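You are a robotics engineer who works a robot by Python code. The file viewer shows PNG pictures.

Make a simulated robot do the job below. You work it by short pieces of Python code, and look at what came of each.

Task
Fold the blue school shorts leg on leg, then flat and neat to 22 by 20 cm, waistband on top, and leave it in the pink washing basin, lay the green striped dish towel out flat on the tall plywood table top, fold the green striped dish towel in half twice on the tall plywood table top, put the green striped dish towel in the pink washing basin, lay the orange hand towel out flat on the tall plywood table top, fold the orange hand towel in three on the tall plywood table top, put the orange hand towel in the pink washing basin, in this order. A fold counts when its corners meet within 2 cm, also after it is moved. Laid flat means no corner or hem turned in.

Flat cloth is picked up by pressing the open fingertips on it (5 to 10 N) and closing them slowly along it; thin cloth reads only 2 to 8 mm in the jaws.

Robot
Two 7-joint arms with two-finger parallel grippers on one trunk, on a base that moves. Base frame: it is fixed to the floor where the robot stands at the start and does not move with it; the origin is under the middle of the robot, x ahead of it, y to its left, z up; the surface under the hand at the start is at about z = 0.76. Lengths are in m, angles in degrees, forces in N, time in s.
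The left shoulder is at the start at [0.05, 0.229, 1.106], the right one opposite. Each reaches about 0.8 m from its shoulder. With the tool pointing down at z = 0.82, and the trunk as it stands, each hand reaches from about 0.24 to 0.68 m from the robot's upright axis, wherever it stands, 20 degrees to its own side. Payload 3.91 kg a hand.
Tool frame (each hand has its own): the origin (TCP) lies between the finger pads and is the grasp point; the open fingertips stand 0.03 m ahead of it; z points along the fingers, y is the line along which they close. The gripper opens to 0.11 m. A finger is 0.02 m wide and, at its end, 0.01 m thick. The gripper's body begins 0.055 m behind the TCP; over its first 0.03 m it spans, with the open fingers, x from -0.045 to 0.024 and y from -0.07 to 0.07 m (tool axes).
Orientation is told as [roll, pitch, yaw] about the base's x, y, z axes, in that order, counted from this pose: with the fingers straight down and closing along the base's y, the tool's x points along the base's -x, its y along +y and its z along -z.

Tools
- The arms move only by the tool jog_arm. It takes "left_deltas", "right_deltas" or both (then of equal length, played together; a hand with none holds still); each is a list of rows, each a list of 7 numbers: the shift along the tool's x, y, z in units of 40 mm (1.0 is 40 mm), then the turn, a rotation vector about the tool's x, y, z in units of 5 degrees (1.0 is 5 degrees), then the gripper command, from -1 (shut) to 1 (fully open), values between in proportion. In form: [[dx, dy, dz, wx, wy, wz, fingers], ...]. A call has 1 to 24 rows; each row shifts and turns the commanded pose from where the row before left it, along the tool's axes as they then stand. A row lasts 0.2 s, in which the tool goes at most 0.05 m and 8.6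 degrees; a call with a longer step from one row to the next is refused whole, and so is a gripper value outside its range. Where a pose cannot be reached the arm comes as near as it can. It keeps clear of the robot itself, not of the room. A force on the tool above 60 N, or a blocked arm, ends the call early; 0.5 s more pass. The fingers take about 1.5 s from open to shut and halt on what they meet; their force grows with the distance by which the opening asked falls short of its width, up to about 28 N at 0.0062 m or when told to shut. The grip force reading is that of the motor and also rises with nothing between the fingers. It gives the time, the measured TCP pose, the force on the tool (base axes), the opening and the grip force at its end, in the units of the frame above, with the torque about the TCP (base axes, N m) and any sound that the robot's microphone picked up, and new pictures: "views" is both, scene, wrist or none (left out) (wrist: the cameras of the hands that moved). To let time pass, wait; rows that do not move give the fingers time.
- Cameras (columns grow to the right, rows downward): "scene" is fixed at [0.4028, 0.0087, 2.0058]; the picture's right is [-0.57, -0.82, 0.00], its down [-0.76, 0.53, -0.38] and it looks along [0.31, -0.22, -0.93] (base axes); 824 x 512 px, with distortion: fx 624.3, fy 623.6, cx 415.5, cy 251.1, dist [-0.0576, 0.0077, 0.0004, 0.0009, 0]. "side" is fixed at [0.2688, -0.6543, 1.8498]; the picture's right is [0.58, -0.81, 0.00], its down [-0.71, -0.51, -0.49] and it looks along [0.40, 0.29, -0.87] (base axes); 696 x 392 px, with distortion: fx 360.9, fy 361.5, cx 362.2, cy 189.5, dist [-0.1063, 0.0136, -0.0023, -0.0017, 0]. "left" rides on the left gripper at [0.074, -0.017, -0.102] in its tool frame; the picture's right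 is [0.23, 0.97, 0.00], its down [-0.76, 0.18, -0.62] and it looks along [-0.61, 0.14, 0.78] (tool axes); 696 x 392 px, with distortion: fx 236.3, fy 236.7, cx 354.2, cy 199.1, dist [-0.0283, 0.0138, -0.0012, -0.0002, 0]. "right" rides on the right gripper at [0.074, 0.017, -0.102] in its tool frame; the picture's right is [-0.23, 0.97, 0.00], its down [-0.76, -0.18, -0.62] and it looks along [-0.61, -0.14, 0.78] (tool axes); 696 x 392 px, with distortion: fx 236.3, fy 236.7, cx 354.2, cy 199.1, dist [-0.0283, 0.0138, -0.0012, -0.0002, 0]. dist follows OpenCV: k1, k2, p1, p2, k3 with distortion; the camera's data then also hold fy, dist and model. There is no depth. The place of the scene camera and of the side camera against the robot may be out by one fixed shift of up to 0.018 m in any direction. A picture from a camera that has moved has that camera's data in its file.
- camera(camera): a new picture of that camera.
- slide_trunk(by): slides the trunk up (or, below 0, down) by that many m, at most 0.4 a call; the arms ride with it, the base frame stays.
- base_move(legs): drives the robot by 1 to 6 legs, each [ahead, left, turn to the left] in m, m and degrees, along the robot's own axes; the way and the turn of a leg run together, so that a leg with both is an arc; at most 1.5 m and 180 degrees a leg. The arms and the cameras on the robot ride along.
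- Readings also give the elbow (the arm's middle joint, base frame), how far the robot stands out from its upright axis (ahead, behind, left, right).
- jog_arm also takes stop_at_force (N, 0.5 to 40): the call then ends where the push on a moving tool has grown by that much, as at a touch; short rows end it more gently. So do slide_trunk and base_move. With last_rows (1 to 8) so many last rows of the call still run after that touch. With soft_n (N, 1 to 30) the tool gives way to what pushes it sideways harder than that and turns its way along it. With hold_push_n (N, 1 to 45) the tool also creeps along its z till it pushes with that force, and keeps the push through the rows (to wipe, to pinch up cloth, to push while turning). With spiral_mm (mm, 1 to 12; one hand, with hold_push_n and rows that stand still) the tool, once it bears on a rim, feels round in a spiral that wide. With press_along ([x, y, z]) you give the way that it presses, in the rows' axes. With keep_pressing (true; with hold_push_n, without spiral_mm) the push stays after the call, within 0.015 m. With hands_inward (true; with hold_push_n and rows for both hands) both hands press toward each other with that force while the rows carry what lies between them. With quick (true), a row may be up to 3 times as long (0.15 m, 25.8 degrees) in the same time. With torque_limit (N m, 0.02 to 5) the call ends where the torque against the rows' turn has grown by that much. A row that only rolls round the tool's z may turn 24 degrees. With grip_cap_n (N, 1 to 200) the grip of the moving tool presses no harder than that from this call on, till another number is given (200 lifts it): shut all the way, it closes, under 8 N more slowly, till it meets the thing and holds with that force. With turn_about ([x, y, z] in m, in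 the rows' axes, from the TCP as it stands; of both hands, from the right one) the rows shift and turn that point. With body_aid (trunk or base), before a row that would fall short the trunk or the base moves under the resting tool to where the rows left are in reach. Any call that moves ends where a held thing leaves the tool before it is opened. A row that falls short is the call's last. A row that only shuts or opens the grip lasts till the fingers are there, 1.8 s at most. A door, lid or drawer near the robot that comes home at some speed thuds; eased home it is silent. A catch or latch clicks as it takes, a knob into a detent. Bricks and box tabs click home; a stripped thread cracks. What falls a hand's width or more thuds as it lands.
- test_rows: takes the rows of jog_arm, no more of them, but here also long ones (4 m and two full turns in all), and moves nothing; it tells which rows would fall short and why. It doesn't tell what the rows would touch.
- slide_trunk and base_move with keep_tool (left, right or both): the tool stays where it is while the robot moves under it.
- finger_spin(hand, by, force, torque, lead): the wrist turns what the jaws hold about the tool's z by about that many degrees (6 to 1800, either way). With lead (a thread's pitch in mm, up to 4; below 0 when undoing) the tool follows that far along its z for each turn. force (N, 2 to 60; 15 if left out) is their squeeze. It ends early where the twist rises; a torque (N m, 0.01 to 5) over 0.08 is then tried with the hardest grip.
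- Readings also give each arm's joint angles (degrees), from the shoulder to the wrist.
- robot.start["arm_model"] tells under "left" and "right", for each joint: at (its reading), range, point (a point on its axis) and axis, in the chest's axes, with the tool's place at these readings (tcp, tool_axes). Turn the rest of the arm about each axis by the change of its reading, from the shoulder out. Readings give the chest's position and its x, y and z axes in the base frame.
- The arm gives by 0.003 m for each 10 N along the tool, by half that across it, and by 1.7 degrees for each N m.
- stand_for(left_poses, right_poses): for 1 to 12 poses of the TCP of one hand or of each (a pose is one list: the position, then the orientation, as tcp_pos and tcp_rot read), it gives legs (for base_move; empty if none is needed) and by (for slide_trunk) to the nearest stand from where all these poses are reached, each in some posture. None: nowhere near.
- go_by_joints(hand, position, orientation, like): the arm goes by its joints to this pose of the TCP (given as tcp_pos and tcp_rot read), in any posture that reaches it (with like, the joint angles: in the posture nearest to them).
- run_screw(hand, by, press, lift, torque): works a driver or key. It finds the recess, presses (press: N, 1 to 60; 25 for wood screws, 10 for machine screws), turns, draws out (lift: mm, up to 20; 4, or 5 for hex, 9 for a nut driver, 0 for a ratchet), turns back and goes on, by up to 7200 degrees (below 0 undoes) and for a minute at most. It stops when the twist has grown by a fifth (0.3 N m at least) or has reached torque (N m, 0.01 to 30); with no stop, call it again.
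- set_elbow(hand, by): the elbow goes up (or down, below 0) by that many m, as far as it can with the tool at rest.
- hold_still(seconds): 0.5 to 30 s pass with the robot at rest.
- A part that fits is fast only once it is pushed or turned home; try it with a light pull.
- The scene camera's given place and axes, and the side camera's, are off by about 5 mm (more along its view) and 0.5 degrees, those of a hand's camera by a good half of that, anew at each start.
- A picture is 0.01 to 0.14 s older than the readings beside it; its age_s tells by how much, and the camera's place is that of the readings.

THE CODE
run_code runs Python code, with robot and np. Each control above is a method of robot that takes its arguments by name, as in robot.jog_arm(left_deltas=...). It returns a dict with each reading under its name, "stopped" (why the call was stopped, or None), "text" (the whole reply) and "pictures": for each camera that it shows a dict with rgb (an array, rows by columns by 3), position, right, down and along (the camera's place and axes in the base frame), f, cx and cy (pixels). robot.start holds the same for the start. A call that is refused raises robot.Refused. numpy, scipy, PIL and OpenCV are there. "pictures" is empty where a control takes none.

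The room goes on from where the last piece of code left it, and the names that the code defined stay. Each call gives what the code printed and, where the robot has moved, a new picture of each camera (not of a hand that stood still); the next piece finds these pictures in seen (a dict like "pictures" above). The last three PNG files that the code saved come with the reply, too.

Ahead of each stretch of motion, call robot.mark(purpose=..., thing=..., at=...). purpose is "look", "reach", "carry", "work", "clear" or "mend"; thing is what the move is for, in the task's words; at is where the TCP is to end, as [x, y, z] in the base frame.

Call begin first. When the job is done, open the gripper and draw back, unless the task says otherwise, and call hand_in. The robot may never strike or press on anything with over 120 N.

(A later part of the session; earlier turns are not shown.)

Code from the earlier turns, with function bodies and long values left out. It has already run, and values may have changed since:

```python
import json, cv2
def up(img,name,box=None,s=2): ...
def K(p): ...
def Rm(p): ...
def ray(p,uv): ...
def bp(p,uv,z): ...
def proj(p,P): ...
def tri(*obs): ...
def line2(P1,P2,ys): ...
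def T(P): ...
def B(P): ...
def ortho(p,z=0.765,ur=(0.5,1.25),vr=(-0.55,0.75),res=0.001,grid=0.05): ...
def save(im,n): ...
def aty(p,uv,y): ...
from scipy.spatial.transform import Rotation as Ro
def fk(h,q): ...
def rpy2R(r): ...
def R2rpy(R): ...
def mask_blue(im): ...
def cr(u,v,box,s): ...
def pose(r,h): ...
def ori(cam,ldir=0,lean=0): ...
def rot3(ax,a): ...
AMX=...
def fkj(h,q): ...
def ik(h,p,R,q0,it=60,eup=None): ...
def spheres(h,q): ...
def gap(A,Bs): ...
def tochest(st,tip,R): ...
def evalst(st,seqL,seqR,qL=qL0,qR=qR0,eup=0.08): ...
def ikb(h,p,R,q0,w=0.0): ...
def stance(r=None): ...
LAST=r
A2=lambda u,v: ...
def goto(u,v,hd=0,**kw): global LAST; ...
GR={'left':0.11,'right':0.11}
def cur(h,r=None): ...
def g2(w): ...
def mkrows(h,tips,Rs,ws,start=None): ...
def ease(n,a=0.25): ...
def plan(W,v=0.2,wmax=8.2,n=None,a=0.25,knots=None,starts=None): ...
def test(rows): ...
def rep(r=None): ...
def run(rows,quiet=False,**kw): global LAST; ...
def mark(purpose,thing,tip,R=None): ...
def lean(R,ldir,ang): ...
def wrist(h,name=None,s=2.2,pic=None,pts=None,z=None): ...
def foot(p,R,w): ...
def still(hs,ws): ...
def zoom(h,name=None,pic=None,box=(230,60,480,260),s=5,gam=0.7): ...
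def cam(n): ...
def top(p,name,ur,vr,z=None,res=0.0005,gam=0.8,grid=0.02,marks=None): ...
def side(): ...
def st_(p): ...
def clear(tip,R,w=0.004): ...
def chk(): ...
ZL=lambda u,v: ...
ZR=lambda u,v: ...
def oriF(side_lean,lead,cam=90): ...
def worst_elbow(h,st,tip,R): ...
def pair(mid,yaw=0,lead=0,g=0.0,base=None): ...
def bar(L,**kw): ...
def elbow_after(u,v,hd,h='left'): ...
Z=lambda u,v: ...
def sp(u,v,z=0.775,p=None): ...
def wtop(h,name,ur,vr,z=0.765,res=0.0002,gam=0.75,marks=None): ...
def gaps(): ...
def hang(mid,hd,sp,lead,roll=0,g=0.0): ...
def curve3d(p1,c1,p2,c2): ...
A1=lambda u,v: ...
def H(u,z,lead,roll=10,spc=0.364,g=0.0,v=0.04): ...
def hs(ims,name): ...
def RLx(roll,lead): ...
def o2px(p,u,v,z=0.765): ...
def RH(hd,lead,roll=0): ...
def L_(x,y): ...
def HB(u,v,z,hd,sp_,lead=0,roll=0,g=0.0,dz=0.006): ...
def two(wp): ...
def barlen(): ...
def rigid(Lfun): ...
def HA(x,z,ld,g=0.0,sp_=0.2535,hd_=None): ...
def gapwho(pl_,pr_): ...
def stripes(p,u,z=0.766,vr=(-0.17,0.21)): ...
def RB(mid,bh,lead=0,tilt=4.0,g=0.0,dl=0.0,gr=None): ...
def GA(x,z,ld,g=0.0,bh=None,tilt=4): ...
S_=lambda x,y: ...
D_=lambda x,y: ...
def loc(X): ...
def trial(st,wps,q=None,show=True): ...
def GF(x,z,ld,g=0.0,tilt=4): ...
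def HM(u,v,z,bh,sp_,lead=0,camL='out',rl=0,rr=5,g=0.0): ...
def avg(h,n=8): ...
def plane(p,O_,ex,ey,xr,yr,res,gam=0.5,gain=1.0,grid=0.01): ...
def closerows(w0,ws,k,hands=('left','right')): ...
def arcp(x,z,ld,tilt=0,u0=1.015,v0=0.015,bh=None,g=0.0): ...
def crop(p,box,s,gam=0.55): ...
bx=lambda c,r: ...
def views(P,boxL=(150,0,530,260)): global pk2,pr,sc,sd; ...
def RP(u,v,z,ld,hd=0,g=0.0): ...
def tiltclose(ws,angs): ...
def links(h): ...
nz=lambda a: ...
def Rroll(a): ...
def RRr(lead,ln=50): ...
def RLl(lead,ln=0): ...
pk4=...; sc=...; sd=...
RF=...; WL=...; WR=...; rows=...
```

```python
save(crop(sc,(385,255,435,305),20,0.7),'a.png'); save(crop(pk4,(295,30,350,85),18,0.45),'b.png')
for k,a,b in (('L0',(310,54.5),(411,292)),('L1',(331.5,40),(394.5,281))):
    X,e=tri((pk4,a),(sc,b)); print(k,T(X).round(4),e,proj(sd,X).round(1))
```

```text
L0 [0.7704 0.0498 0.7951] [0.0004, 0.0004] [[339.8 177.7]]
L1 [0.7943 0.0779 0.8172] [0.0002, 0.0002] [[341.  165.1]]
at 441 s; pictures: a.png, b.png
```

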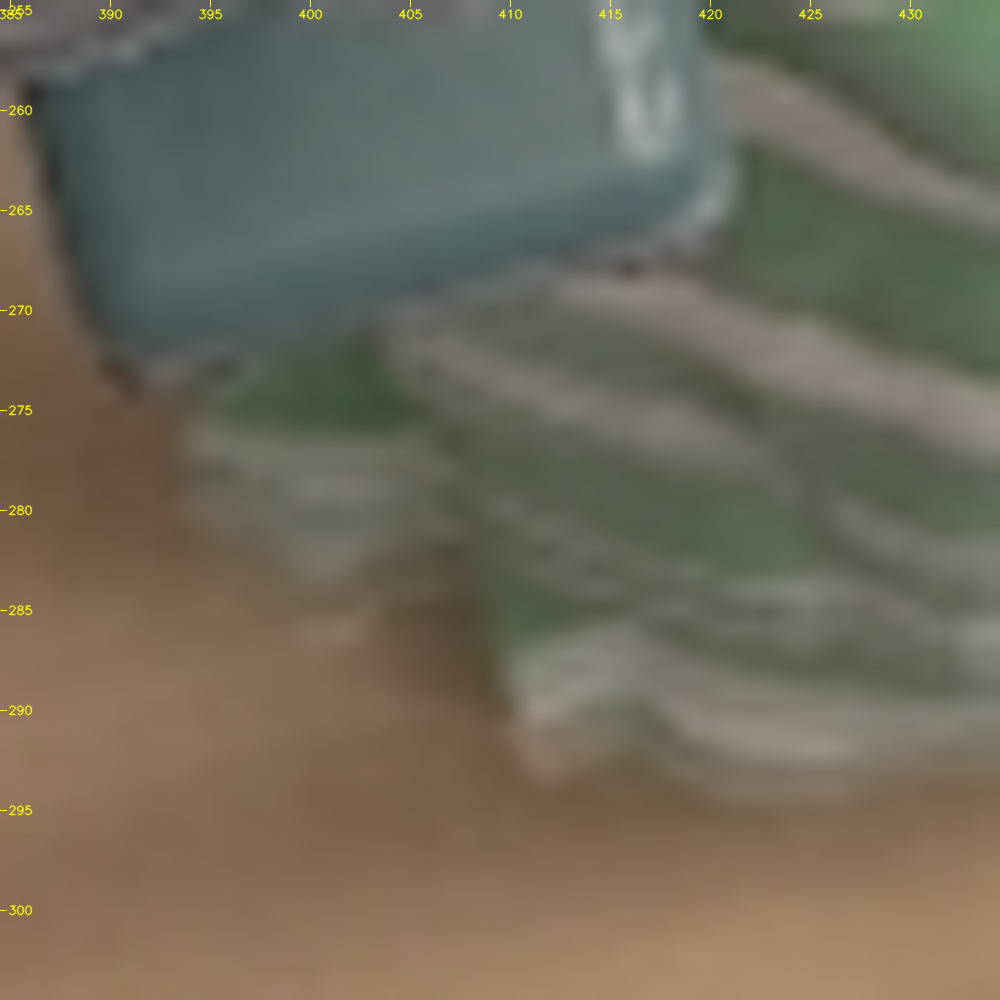

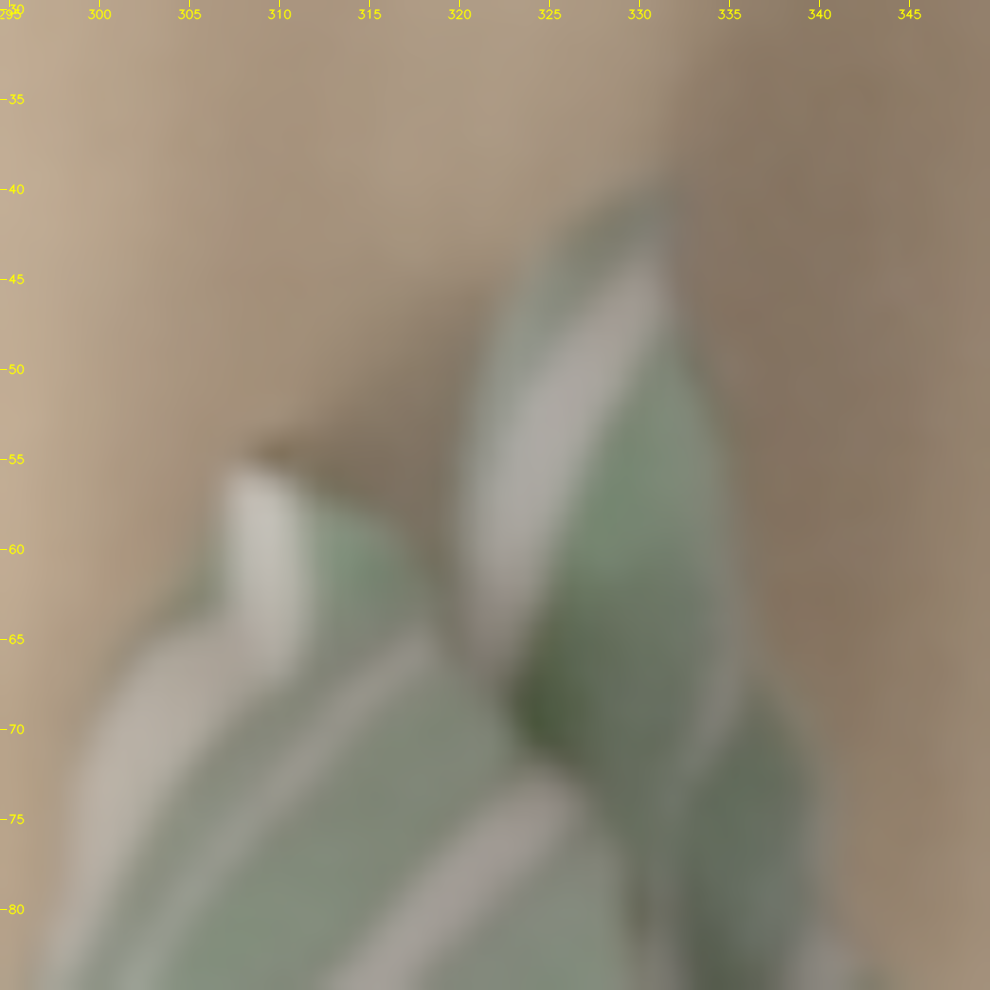

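```python
import linecache
print(cur('left')); print(cur('right')); print(stance()[0]); print(barlen())
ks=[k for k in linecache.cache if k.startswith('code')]
print(len(ks), ks[-3:])
import inspect
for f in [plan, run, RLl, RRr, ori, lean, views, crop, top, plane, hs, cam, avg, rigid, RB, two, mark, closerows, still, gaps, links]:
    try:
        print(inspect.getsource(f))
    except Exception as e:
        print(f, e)
```

```text
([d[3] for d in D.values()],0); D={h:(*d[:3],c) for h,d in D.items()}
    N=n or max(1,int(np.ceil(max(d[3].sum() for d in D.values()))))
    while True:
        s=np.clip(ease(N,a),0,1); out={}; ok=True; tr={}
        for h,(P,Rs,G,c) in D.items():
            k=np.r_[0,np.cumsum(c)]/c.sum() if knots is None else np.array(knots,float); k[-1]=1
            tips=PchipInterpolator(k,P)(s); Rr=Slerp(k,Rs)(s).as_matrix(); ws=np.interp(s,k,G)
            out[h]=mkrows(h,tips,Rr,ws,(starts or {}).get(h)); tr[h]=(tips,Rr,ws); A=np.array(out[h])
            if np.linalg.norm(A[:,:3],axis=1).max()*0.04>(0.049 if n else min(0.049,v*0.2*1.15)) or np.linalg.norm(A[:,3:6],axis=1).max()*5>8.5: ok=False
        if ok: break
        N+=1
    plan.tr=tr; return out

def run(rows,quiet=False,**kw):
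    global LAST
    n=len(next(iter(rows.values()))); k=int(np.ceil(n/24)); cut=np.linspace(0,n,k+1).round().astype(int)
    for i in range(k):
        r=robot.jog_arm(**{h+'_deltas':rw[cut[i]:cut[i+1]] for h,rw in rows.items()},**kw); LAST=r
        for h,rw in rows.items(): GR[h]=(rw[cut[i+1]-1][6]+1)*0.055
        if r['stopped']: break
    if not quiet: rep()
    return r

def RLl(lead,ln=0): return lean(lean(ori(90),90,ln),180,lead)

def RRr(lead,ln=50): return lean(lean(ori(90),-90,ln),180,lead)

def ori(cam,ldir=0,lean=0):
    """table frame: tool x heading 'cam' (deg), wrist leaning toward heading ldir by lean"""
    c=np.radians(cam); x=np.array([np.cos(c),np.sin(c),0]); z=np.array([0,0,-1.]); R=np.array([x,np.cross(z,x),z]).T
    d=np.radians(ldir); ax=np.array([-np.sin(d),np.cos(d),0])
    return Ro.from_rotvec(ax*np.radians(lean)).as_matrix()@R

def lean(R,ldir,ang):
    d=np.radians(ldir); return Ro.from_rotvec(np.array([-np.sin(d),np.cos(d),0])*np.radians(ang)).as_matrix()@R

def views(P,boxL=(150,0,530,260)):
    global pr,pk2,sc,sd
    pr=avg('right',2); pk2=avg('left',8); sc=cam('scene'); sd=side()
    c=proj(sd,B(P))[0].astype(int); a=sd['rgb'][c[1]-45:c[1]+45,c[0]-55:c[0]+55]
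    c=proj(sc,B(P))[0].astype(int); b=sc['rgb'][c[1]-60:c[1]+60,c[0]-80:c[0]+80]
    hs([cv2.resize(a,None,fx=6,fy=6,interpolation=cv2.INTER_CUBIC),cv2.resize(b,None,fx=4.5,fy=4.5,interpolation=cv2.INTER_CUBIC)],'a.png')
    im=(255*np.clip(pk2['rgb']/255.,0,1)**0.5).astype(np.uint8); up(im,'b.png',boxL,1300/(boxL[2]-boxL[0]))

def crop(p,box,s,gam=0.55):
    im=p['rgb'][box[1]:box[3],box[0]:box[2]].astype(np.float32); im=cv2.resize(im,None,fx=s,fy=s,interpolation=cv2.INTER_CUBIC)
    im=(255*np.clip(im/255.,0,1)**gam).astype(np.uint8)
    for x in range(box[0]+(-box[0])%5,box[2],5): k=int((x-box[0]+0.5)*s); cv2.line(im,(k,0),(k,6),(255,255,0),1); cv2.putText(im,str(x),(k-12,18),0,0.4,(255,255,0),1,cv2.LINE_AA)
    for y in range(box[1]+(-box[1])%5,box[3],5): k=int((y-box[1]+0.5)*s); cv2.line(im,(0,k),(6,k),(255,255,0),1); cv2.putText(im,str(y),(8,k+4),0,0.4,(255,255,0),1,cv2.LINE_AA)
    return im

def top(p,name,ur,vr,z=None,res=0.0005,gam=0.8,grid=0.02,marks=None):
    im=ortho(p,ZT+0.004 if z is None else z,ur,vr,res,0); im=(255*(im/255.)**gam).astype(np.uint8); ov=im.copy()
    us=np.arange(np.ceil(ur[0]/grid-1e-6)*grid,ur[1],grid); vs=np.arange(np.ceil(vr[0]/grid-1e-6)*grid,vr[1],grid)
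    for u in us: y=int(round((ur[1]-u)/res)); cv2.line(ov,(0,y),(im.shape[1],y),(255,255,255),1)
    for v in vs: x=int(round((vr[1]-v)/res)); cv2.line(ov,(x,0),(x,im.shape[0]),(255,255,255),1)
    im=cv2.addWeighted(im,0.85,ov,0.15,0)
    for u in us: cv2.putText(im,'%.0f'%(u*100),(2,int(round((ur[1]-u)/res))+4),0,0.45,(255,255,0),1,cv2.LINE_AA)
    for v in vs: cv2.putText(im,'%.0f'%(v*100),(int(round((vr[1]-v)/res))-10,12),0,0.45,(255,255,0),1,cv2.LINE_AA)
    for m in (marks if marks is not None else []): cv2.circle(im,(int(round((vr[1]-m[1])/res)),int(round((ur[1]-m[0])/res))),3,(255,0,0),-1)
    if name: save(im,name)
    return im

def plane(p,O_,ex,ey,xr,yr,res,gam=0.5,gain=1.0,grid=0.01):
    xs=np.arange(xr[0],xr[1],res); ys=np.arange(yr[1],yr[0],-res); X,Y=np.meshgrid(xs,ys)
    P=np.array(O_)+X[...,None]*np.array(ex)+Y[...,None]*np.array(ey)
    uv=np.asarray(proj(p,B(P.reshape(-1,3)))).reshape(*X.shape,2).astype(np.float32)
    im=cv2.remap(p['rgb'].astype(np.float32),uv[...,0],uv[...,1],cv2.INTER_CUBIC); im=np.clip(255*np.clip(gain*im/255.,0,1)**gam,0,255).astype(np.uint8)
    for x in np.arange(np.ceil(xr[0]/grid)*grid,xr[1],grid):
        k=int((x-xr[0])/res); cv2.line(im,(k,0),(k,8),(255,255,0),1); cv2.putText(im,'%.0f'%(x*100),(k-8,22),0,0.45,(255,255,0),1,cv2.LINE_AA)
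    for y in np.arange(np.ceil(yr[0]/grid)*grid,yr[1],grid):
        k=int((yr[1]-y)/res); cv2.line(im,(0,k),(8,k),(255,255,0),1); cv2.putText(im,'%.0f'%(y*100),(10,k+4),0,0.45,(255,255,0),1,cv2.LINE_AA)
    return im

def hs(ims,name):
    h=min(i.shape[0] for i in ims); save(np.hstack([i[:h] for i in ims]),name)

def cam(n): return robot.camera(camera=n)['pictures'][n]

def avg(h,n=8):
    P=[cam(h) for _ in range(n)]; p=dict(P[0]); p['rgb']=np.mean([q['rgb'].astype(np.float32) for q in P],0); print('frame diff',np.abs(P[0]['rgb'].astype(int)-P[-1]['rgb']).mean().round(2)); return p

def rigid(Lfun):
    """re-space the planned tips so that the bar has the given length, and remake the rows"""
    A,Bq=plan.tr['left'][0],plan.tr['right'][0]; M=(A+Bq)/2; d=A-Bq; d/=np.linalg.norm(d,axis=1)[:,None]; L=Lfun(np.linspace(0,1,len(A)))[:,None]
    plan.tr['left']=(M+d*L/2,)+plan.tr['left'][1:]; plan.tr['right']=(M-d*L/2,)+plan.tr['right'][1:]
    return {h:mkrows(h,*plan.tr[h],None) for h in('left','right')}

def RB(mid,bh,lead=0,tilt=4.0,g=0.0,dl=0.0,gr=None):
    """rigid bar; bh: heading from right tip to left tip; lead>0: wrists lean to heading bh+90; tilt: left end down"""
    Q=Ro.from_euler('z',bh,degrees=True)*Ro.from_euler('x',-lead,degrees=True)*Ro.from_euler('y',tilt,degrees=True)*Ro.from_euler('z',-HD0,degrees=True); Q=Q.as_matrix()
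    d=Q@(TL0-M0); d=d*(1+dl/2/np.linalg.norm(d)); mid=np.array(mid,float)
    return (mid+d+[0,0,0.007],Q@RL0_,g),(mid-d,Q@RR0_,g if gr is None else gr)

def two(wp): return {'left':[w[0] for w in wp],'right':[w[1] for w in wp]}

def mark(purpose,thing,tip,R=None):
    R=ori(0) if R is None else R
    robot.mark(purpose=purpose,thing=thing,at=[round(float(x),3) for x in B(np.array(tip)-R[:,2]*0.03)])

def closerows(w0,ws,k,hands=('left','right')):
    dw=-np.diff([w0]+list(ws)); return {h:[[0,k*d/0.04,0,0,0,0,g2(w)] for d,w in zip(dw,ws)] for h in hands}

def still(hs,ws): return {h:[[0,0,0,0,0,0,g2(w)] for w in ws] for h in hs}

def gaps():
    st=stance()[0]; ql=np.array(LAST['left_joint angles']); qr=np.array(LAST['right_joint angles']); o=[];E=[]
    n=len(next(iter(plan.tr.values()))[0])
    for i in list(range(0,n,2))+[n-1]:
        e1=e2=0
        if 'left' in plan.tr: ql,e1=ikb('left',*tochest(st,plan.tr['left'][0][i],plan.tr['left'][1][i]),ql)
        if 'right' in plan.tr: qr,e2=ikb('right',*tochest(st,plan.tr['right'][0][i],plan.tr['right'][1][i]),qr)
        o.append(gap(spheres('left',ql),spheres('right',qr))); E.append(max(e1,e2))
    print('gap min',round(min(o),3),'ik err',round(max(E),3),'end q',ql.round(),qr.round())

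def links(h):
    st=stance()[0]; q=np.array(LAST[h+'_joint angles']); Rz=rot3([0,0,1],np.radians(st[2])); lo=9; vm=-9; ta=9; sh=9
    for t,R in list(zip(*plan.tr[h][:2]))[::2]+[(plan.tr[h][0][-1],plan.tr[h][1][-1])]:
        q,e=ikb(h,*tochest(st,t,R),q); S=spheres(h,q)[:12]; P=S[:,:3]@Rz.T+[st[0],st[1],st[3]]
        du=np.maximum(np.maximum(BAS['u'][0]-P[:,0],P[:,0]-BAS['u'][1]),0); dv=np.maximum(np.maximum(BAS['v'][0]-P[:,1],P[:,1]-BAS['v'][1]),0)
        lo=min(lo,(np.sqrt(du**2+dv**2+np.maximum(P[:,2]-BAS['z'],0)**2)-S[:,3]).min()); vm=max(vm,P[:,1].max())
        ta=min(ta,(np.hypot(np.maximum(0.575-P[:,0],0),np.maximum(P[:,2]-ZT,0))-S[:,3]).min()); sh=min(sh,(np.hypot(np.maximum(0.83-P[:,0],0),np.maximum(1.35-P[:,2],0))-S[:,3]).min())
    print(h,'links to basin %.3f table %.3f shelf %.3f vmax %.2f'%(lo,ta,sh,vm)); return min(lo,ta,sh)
at 441 s; pictures: none, as the robot has not moved
```

```python
print(cur('left')[0],cur('right')[0], stance()[0], barlen())
sc=cam('scene'); sd=side(); pl=avg('left',6); pr=avg('right',4)
save(sc['rgb'],'a.png')
save(cv2.resize(sd['rgb'],None,fx=1.8,fy=1.8,interpolation=cv2.INTER_CUBIC),'b.png')
g=lambda p:(255*np.clip(p['rgb']/255.,0,1)**0.6).astype(np.uint8)
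save(np.vstack([cv2.resize(g(pl),None,fx=1.5,fy=1.5),cv2.resize(g(pr),None,fx=1.5,fy=1.5)]),'c.png')
```

```text
bar 0.158 0.2225
[0.7631 0.0675 1.0732] [ 0.7594 -0.0901  1.0894] [ 0.3737  0.0202 -0.0136  1.1054] [0.158  0.1583 0.1611 0.169  0.1815 0.196  0.2096 0.2192 0.2225 0.2219 0.2183 0.2127 0.2062 0.2    0.196  0.1939 0.193 ]
frame diff 5.22
frame diff 2.66
at 441 s; pictures: a.png, b.png, c.png
```

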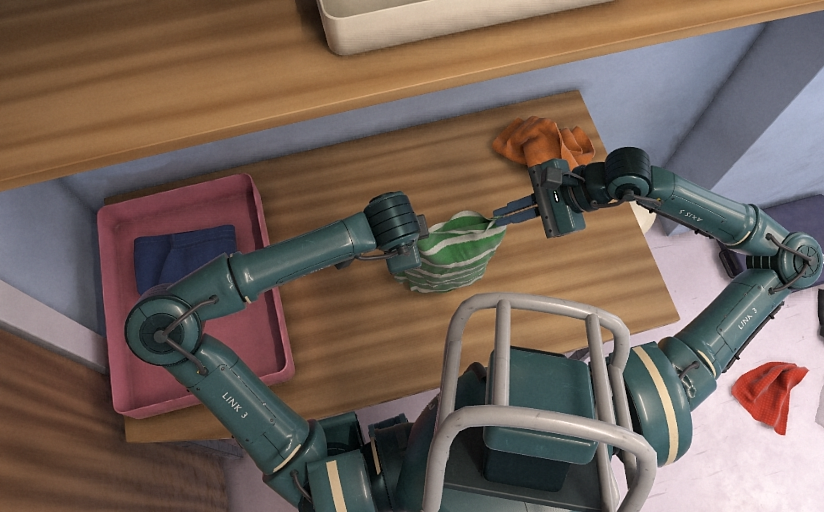

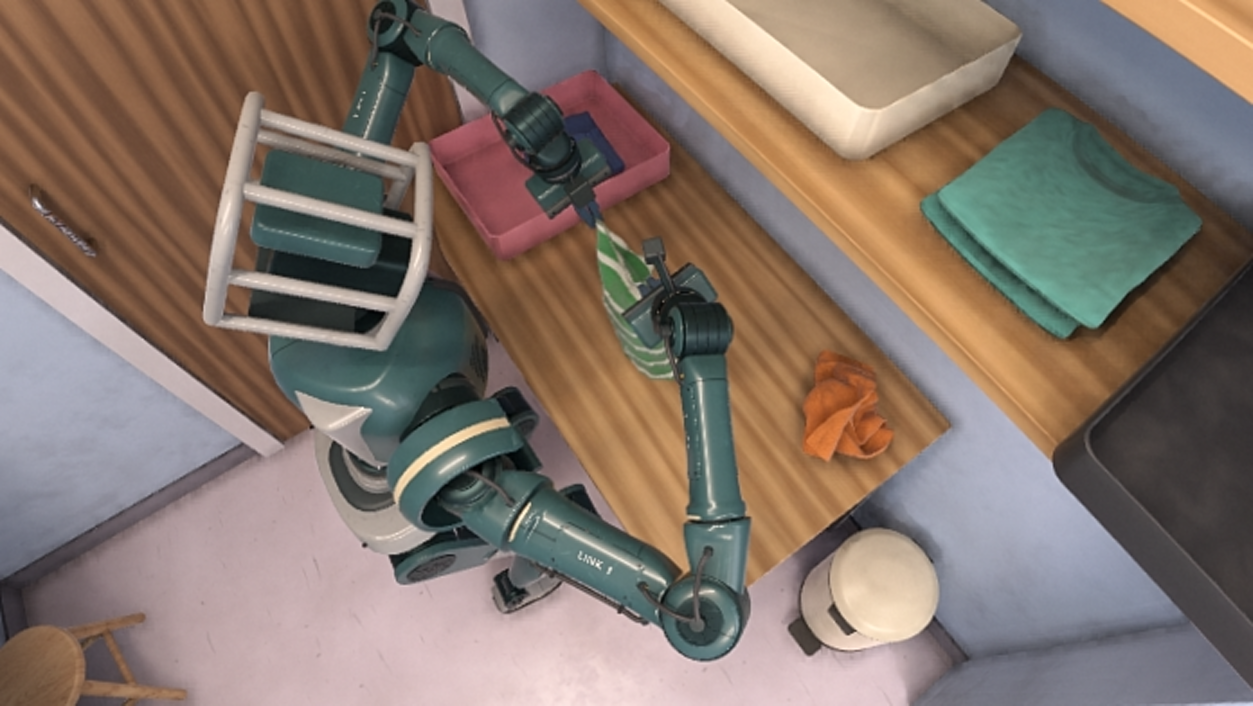

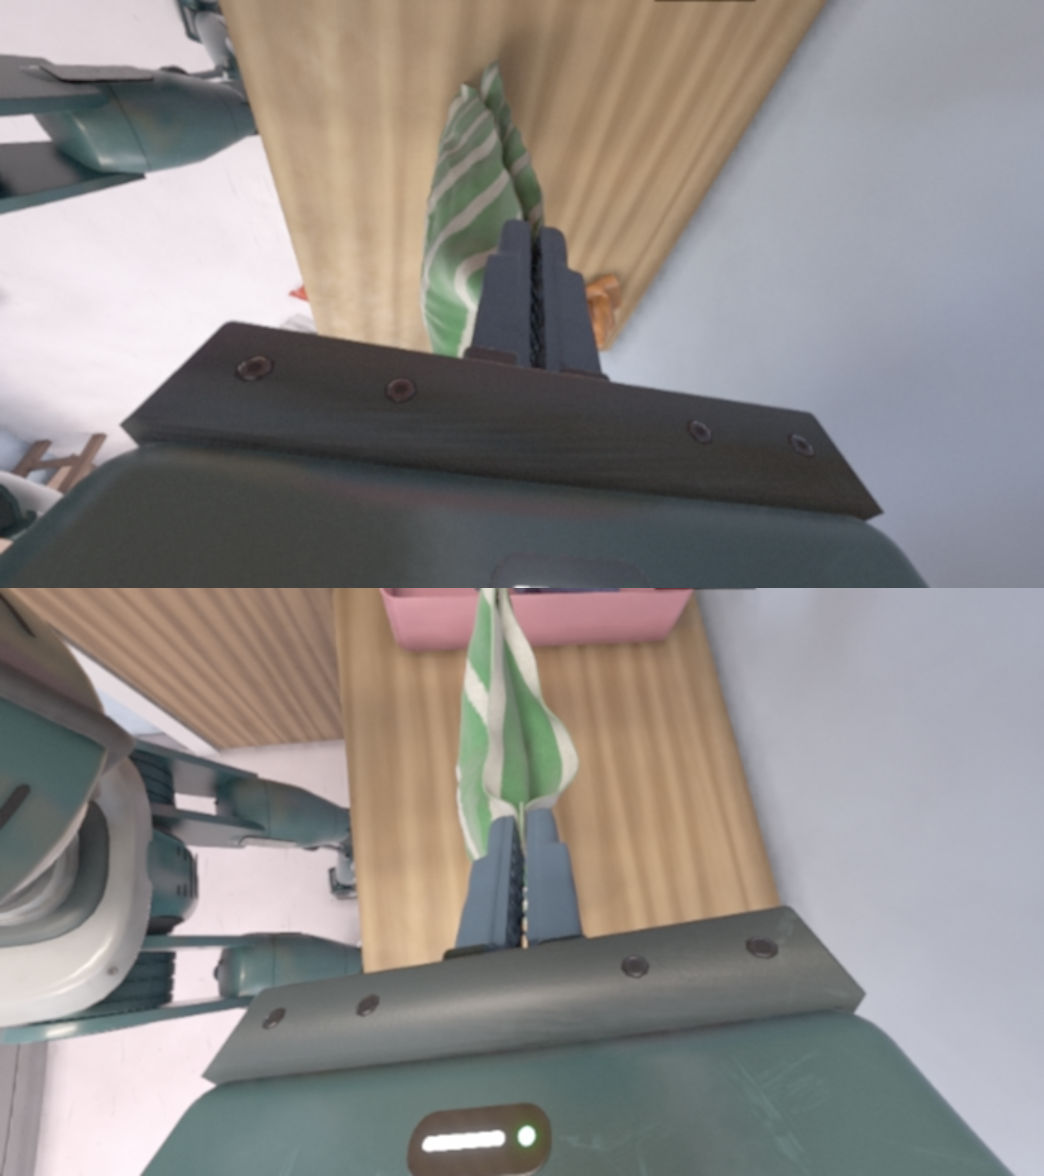

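```python
A_=np.array
for su in (0.05,0.12,0.2):
    print('stance',su)
    wps=[((A_([0.85,0.11,0.80]),RLl(15,6)),(A_([0.85,-0.08,0.80]),RRr(15,10))),
         ((A_([0.74,0.11,0.90]),RLl(35,6)),(A_([0.74,-0.08,0.90]),RRr(35,10))),
         ((A_([0.65,0.11,0.83]),RLl(55,6)),(A_([0.65,-0.08,0.83]),RRr(55,10))),
         ((A_([0.61,0.11,0.78]),RLl(70,6)),(A_([0.61,-0.08,0.78]),RRr(70,10))),
         ((A_([0.57,0.11,0.765]),RLl(88,6)),(A_([0.57,-0.08,0.765]),RRr(88,10)))]
    trial([su,0.02,0],wps)
print({h:AMX[h]['rg'].tolist() for h in AMX})
```

```text
stance 0.05
[0.85 0.02 0.8 ] err 0.076 0.074 [ 81  -6 -93   8 -87  52 103] [  79   -4  -72    7 -103   53  -82] gap 0.074 elb v max nan
[0.74 0.02 0.9 ] err 0.0 0.0 [  92   20  -98   68 -110   57  144] [  78   23  -75   69 -121   64  -46] gap 0.052 elb v max 0.34
[0.65 0.02 0.83] err 0.01 0.004 [  67   34  -86  101 -161   63  169] [  89   33 -116  103 -161   51   13] gap 0.053 elb v max 0.4
[0.61 0.02 0.78] err 0.08 0.057 [  66   36  -91  104 -161   59  169] [  99    8 -144  103 -161   69   48] gap 0.03 elb v max 0.41
[0.57 0.02 0.76] err 0.152 0.097 [  68   39  -96  109 -161   58  169] [  89   -1 -144  102 -161   96   56] gap 0.027 elb v max 0.4
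stance 0.12
[0.85 0.02 0.8 ] err 0.023 0.02 [ 81  -7 -95   8 -85  61 103] [  80   -5  -75    8 -100   62  -81] gap 0.059 elb v max nan
[0.74 0.02 0.9 ] err 0.0 0.0 [  88   29  -92   90 -121   66  156] [  74   31  -72   91 -127   71  -35] gap 0.052 elb v max 0.38
[0.65 0.02 0.83] err 0.023 0.014 [  62   38  -83  115 -161   72  169] [ 103   28 -133  117 -161   58   32] gap 0.05 elb v max 0.42
[0.61 0.02 0.78] err 0.094 0.059 [  62   41  -89  117 -161   67  169] [  98    6 -144  116 -161   84   54] gap 0.034 elb v max 0.42
[0.57 0.02 0.76] err 0.167 0.096 [  65   43  -94  122 -161   68  169] [  86   -3 -144  112 -161  110   60] gap 0.033 elb v max 0.41
stance 0.2
[0.85 0.02 0.8 ] err 0.0 0.0 [  89   13 -110   53  -83   58  130] [ 84  17 -98  55 -91  61 -53] gap 0.052 elb v max 0.31
[0.74 0.02 0.9 ] err 0.0 0.0 [  90   36  -95  110 -125   71  169] [  88   40  -92  111 -124   67  -15] gap 0.052 elb v max 0.42
[0.65 0.02 0.83] err 0.039 0.02 [  56   41  -80  130 -161   83  169] [ 111   16 -144  132 -161   71   52] gap 0.047 elb v max 0.43
[0.61 0.02 0.78] err 0.112 0.058 [  57   44  -87  131 -161   77  169] [  94    1 -144  127 -161  102   61] gap 0.046 elb v max 0.43
[0.57 0.02 0.76] err 0.185 0.101 [  61   45  -93  135 -161   78  169] [  86   -4 -144  123 -161  112   62] gap 0.038 elb v max 0.42
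{'left': [[-66.0, 170.0], [-23.0, 147.0], [-147.0, 147.0], [2.0, 144.0], [-164.0, 164.0], [-115.0, 115.0], [-172.0, 172.0]], 'right': [[-66.0, 170.0], [-23.0, 147.0], [-147.0, 147.0], [2.0, 144.0], [-164.0, 164.0], [-115.0, 115.0], [-172.0, 172.0]]}
at 441 s; pictures: none, as the robot has not moved
```

```python
print(LAST['text'])
def trial2(st,wps,q=None):
    ql=np.array(LAST['left_joint angles']) if q is None else q[0]; qr=np.array(LAST['right_joint angles']) if q is None else q[1]
    for w in wps:
        ql,e1=ikb('left',*tochest(st,w[0][0],w[0][1]),ql); qr,e2=ikb('right',*tochest(st,w[1][0],w[1][1]),qr)
        Rz=rot3([0,0,1],np.radians(st[2])); el=[(Rz@fkj(h,q_)[2][3]+[st[0],st[1],st[3]]).round(2) for h,q_ in(('left',ql),('right',qr))]
        print(np.round((w[0][0]+w[1][0])/2,2),'err',round(e1,3),round(e2,3),ql.round().astype(int),qr.round().astype(int),'gap',round(gap(spheres('left',ql),spheres('right',qr)),3),el)
    return ql,qr
for su,zc in ((0.17,0.95),(0.17,0.85),(0.12,0.85)):
    print('stance',su,zc); trial2([su,0.02,0,zc],wps)
```

```text
time_s: 439.1
left_tcp_pos: [0.7339, -0.1906, 1.1019]
left_tcp_rot: [15.9, -5.7, -111.4]
left_force: [0.2, 1.7, 0.2]
left_moment: [-0.21, 0.06, -0.07]
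left_width: 0.0027
left_finger_force: 28.5
left_joint angles: [128.1, 29.6, -96.2, 113.6, -69.5, 81.2, 172.4]
left_elbow: [0.7369, 0.1429, 1.276]
right_tcp_pos: [0.6706, -0.3621, 1.1089]
right_tcp_rot: [22.9, 45.1, -93.4]
right_force: [0.6, -1.0, 2.6]
right_moment: [-0.13, 0.22, 0.1]
right_width: 0.0041
right_finger_force: 9.9
right_joint angles: [95.2, 66.6, -69.2, 123.6, -60.1, 62.1, -37.7]
right_elbow: [0.3639, -0.6491, 1.1251]
left joints allow a turn about the tool's z of: [350.0, 0.0]
right joints allow a turn about the tool's z of: [220.0, -140.0]
trunk travel left (down, up): [-0.326, 0.177]
robot x, y, heading: [0.3598, -0.1094, -20.0]
stands out: [0.42, 0.3, 0.42, 0.57]
chest position: [0.3583, -0.1082, 1.1054]
chest axes: [[0.9402, -0.3406, -0.0001], [0.3406, 0.9402, 0.0], [0.0001, 0.0, 1.0]]
stance 0.17 0.95
[0.85 0.02 0.8 ] err 0.0 0.0 [ 101    7 -104   39  -76   75  120] [ 97  12 -93  42 -83  76 -61] gap 0.052 [array([0.53, 0.27, 1.  ]), array([ 0.53, -0.25,  0.99])]
[0.74 0.02 0.9 ] err 0.0 0.0 [ 116   32 -100   98  -98   71  157] [ 107   36  -88   99 -102   74  -27] gap 0.052 [array([0.47, 0.4 , 1.07]), array([ 0.47, -0.38,  1.03])]
[0.65 0.02 0.83] err 0.0 0.0 [  72   38  -71  134 -150   95  169] [  94   46  -93  135 -144   78    1] gap 0.052 [array([0.47, 0.42, 0.88]), array([ 0.45, -0.42,  0.96])]
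[0.61 0.02 0.78] err 0.051 0.02 [  66   41  -77  141 -161   93  169] [ 124   10 -144  141 -161   86   60] gap 0.049 [array([0.45, 0.44, 0.85]), array([ 0.48, -0.25,  1.11])]
[0.57 0.02 0.76] err 0.125 0.047 [  72   38  -84  141 -161   97  169] [ 112   -3 -144  141 -161  112   67] gap 0.044 [array([0.47, 0.42, 0.87]), array([ 0.51, -0.18,  1.05])]
stance 0.17 0.85
[0.85 0.02 0.8 ] err 0.0 0.0 [ 108   -1 -101   21  -73   86  111] [106   5 -91  27 -80  87 -68] gap 0.052 [array([0.52, 0.23, 0.94]), array([ 0.52, -0.21,  0.93])]
[0.74 0.02 0.9 ] err 0.0 0.0 [124  28 -96  87 -87  79 148] [117  32 -85  88 -92  82 -34] gap 0.052 [array([0.45, 0.38, 1.01]), array([ 0.46, -0.36,  0.97])]
[0.65 0.02 0.83] err 0.0 0.0 [  91   36  -67  130 -130   99  169] [ 109   45  -86  131 -123   80   -5] gap 0.052 [array([0.48, 0.42, 0.86]), array([ 0.44, -0.42,  0.93])]
[0.61 0.02 0.78] err 0.022 0.031 [  74   32  -70  141 -161  107  169] [ 110   39 -105  141 -149   86   15] gap 0.022 [array([0.48, 0.4 , 0.78]), array([ 0.46, -0.39,  0.93])]
[0.57 0.02 0.76] err 0.093 0.054 [  80   28  -78  141 -161  112  169] [ 127  -10 -144  141 -153  112   75] gap 0.024 [array([0.5 , 0.38, 0.81]), array([ 0.47, -0.14,  1.02])]
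stance 0.12 0.85
[0.85 0.02 0.8 ] err 0.031 0.028 [105  -7 -94   8 -81  82 104] [104  -4 -85   8 -85  82 -78] gap 0.062 [array([0.47, 0.19, 0.93]), array([ 0.47, -0.17,  0.93])]
[0.74 0.02 0.9 ] err 0.0 0.0 [118  23 -92  73 -91  79 140] [113  26 -83  75 -94  81 -43] gap 0.052 [array([0.43, 0.35, 0.99]), array([ 0.43, -0.33,  0.96])]
[0.65 0.02 0.83] err 0.0 0.0 [ 101   38  -81  120 -128   85  169] [ 103   43  -83  122 -125   77  -13] gap 0.052 [array([0.42, 0.42, 0.9 ]), array([ 0.4 , -0.41,  0.91])]
[0.61 0.02 0.78] err 0.006 0.0 [  76   39  -73  137 -161   94  169] [  92   46  -91  139 -159   82    2] gap 0.053 [array([0.42, 0.43, 0.79]), array([ 0.4 , -0.42,  0.86])]
[0.57 0.02 0.76] err 0.074 0.029 [  81   39  -79  141 -161   96  169] [ 131    2 -144  141 -161  100   65] gap 0.045 [array([0.42, 0.43, 0.81]), array([ 0.42, -0.21,  1.04])]
at 441 s; pictures: none, as the robot has not moved
```

```python
tl,Rl=cur('left')
mark('mend','green striped dish towel',tl-[0.284,0,0],Rl)
goto(0.09,0.02,0); rep()
st=stance()[0]
def RY(R,a): return Ro.from_euler('z',a,degrees=True).as_matrix()@R
for yaw,ld,ln_,ul in ((0,5,5,0.51),(-15,3,3,0.51),(-15,0,0,0.52),(-25,0,0,0.51)):
    print(yaw,ld,ln_,ul)
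    trial2(st,[((A_([ul,0.075,1.08]),RY(RLl(ld,ln_),yaw)),(A_([0.49,-0.06,0.90]),RY(RRr(0,90),yaw))),((A_([ul,0.075,1.08]),RY(RLl(ld,ln_),yaw)),(A_([0.50,0.05,0.89]),RY(RRr(0,95),yaw)))])
```

```text
base [-0.284 -0.   ] 0.0 -> [0.0898 0.0199 0.0589 1.1054] None
left tip [0.4791 0.0679 1.0735] z [ 0.27 -0.1  -0.96] x [ 0.03  0.99 -0.1 ] w 0.0027 gf 27.9 F [-0.5  1.9  0.1] q [128, 30, -96, 114, -70, 81, 172] elb [0.36 0.39 1.28]
right tip [ 0.4757 -0.0898  1.0898] z [ 0.18  0.74 -0.65] x [-0.2   0.68  0.71] w 0.0041 gf 8.7 F [ 1.1 -0.4  2. ] q [95, 67, -69, 124, -60, 62, -38] elb [ 0.28 -0.49  1.12]
stance [0.0898 0.0199 0.0589 1.1054] t 443.1 stopped None
0 5 5 0.51
[0.5  0.01 0.99] err 0.0 0.0 [124  27 -96  98 -62  88 161] [ 31  55 -52 103 -27  51 -99] gap 0.21 [array([0.38, 0.37, 1.26]), array([ 0.25, -0.45,  0.95])]
[0.5  0.06 0.99] err 0.0 0.0 [124  27 -96  98 -62  88 161] [  34   38  -58   98  -32   42 -100] gap 0.174 [array([0.38, 0.37, 1.26]), array([ 0.29, -0.38,  0.9 ])]
-15 3 3 0.51
[0.5  0.01 0.99] err 0.0 0.0 [122  25 -95  95 -61  92 145] [ 13  55 -37 115 -35  34 -95] gap 0.21 [array([0.39, 0.36, 1.26]), array([ 0.2 , -0.46,  0.93])]
[0.5  0.06 0.99] err 0.0 0.0 [122  25 -95  95 -61  92 145] [ 21  38 -50 109 -43  24 -95] gap 0.174 [array([0.39, 0.36, 1.26]), array([ 0.24, -0.39,  0.87])]
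-15 0 0 0.52
[0.5  0.01 0.99] err 0.0 0.0 [121  21 -96  89 -61  96 143] [ 13  55 -37 115 -35  34 -95] gap 0.211 [array([0.39, 0.34, 1.26]), array([ 0.2 , -0.46,  0.93])]
[0.51 0.06 0.99] err 0.0 0.0 [121  21 -96  89 -61  96 143] [ 21  38 -50 109 -43  24 -95] gap 0.175 [array([0.39, 0.34, 1.26]), array([ 0.24, -0.39,  0.87])]
-25 0 0 0.51
[0.5  0.01 0.99] err 0.0 0.0 [121  22 -94  92 -61  97 135] [  70   67 -112  122 -122  -28    1] gap 0.21 [array([0.39, 0.35, 1.26]), array([ 0.27, -0.49,  1.05])]
[0.5  0.06 0.99] err 0.0 0.0 [121  22 -94  92 -61  97 135] [  57   46 -100  115  -98  -27  -27] gap 0.174 [array([0.39, 0.35, 1.26]), array([ 0.33, -0.42,  0.98])]
at 444 s; pictures: scene, right, left, side
```

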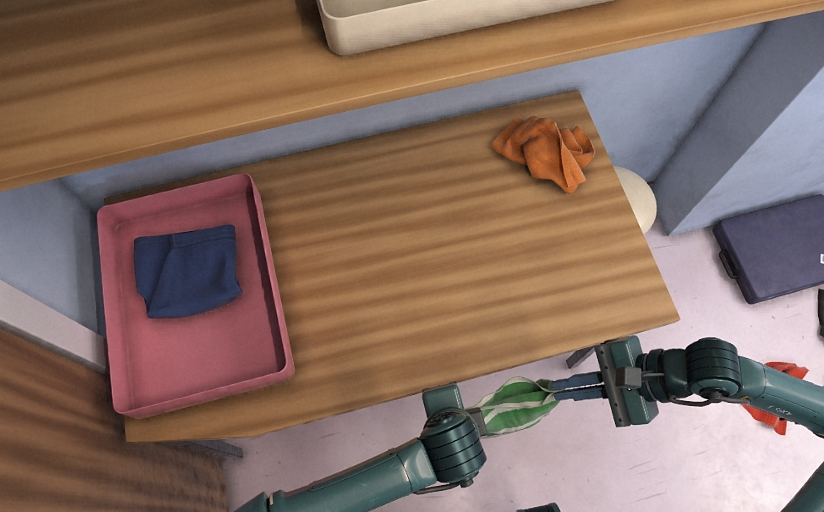

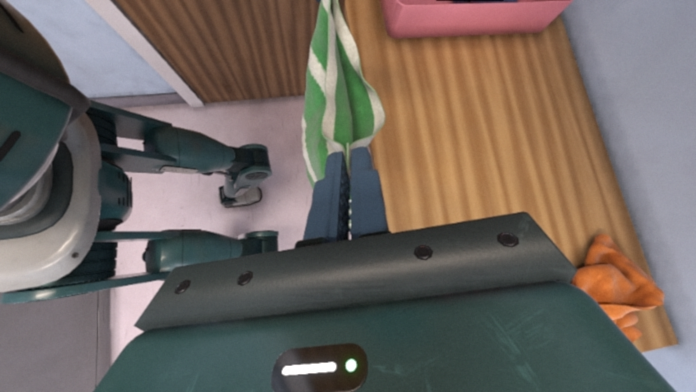

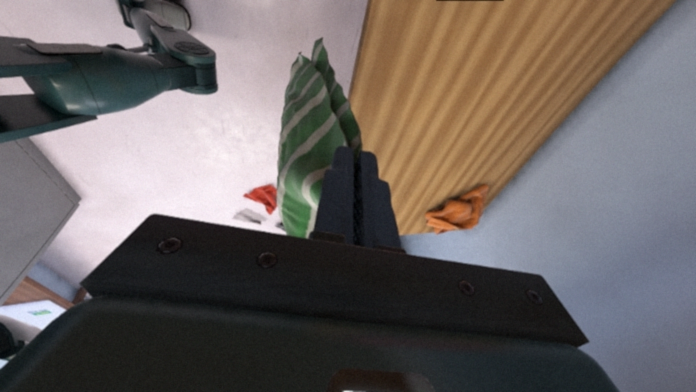

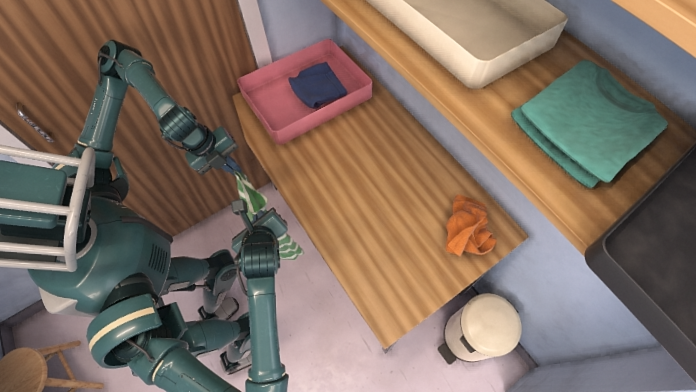

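```python
L1=A_([0.495,0.075,1.09]); RL1=RY(RLl(0,0),-5)
W={'left':[((tl-[0.284,0,0])*0.5+L1*0.5,RY(RLl(8,3),-2),0.0),(L1,RL1,0.0)],
   'right':[(A_([0.485,-0.065,1.02]),RRr(8,62),None),(A_([0.493,-0.015,0.965]),RY(RRr(0,78),-5),None)]}
rows=plan(W,v=0.15); barlen(); gaps(); r=test(rows); print(GR)
if 'every row' in r['text']:
    mark('mend','green striped dish towel',[0.485,-0.07,0.905],RY(RRr(0,90),-5))
    run(rows,quiet=True)
    rows=plan({'right':[(A_([0.493,-0.016,0.963]),None,0.03),(A_([0.490,-0.045,0.945]),RY(RRr(0,83),-5),0.06),(A_([0.485,-0.07,0.905]),RY(RRr(0,90),-5),0.075)]},v=0.1,knots=[0,0.3,0.65,1],n=9)
    r=test(rows); run(rows)
```

```text
bar 0.1495 0.1553
gap min 0.125 ik err 0.0 end q [ 128.   22. -100.   94.  -55.   93.  154.] [ 57.  60. -70. 118. -42.  31. -70.]
6 rows: every row is in reach
{'left': 0.0, 'right': 0.0}
9 rows: every row is in reach
left tip [0.4946 0.0749 1.0896] z [ 0. -0. -1.] x [0.09 1.   0.  ] w 0.0027 gf 28.3 F [-0.   1.3 -0.3] q [124, 23, -96, 94, -58, 96, 156] elb [0.38 0.35 1.27]
right tip [ 0.4844 -0.0704  0.9046] z [0.09 1.   0.  ] x [ 0. -0.  1.] w 0.0734 gf 0.1 F [ 0.5 -1.3  3.2] q [32, 61, -57, 108, -19, 44, -106] elb [ 0.24 -0.47  0.97]
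stance [0.0895 0.0199 0.0589 1.1054] t 449.3 stopped None
["right joints allow a turn about the tool's z of: [320.0, -100.0]"]
at 450 s; pictures: scene, right, left, side
```

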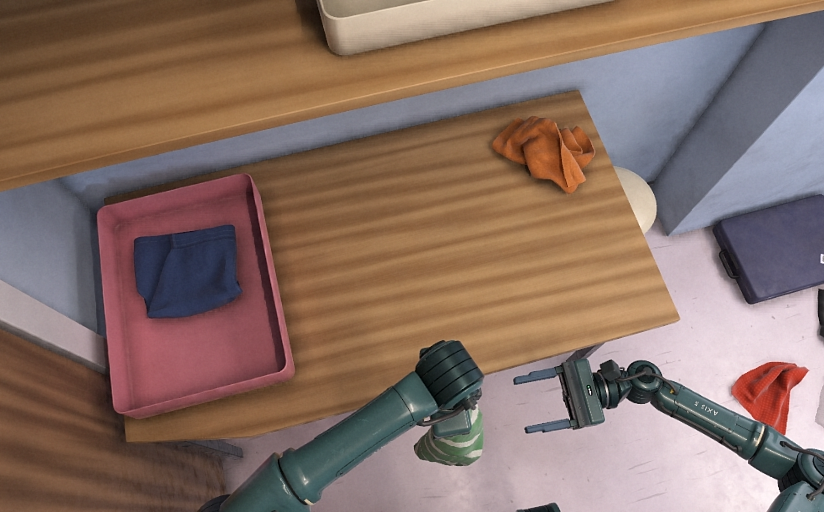

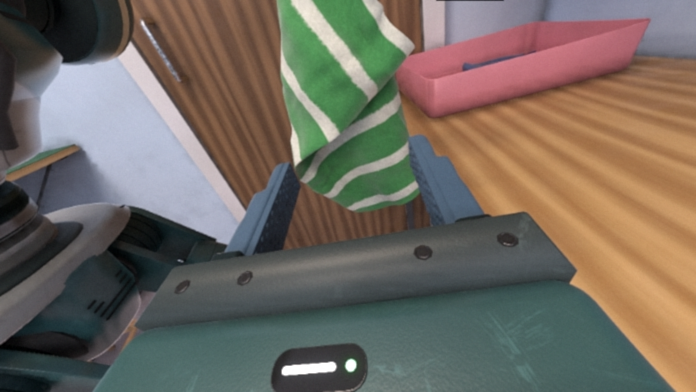

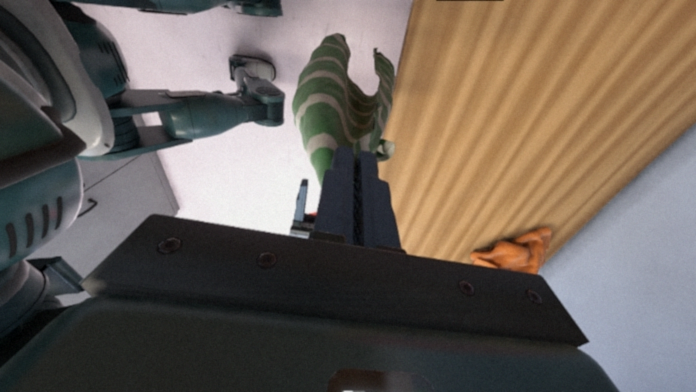

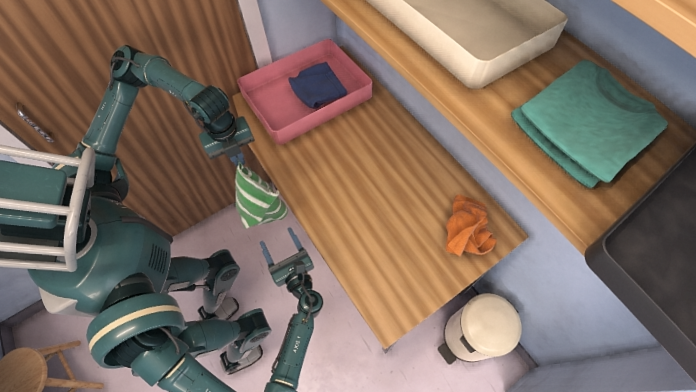

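```python
pr=avg('right',3); pk2=avg('left',8); sd=side(); sc=cam('scene')
save(crop(pr,(250,0,450,230),5,0.8),'a.png')
save(crop(pk2,(280,20,420,180),6,0.5),'b.png')
c=proj(sd,B([0.5,0.07,0.9]))[0].astype(int); print(c)
save(crop(sd,(c[0]-45,c[1]-50,c[0]+50,c[1]+45),9,0.8),'c.png')
```

```text
frame diff 2.62
frame diff 11.44
[258 197]
at 453 s; pictures: a.png, b.png, c.png
```

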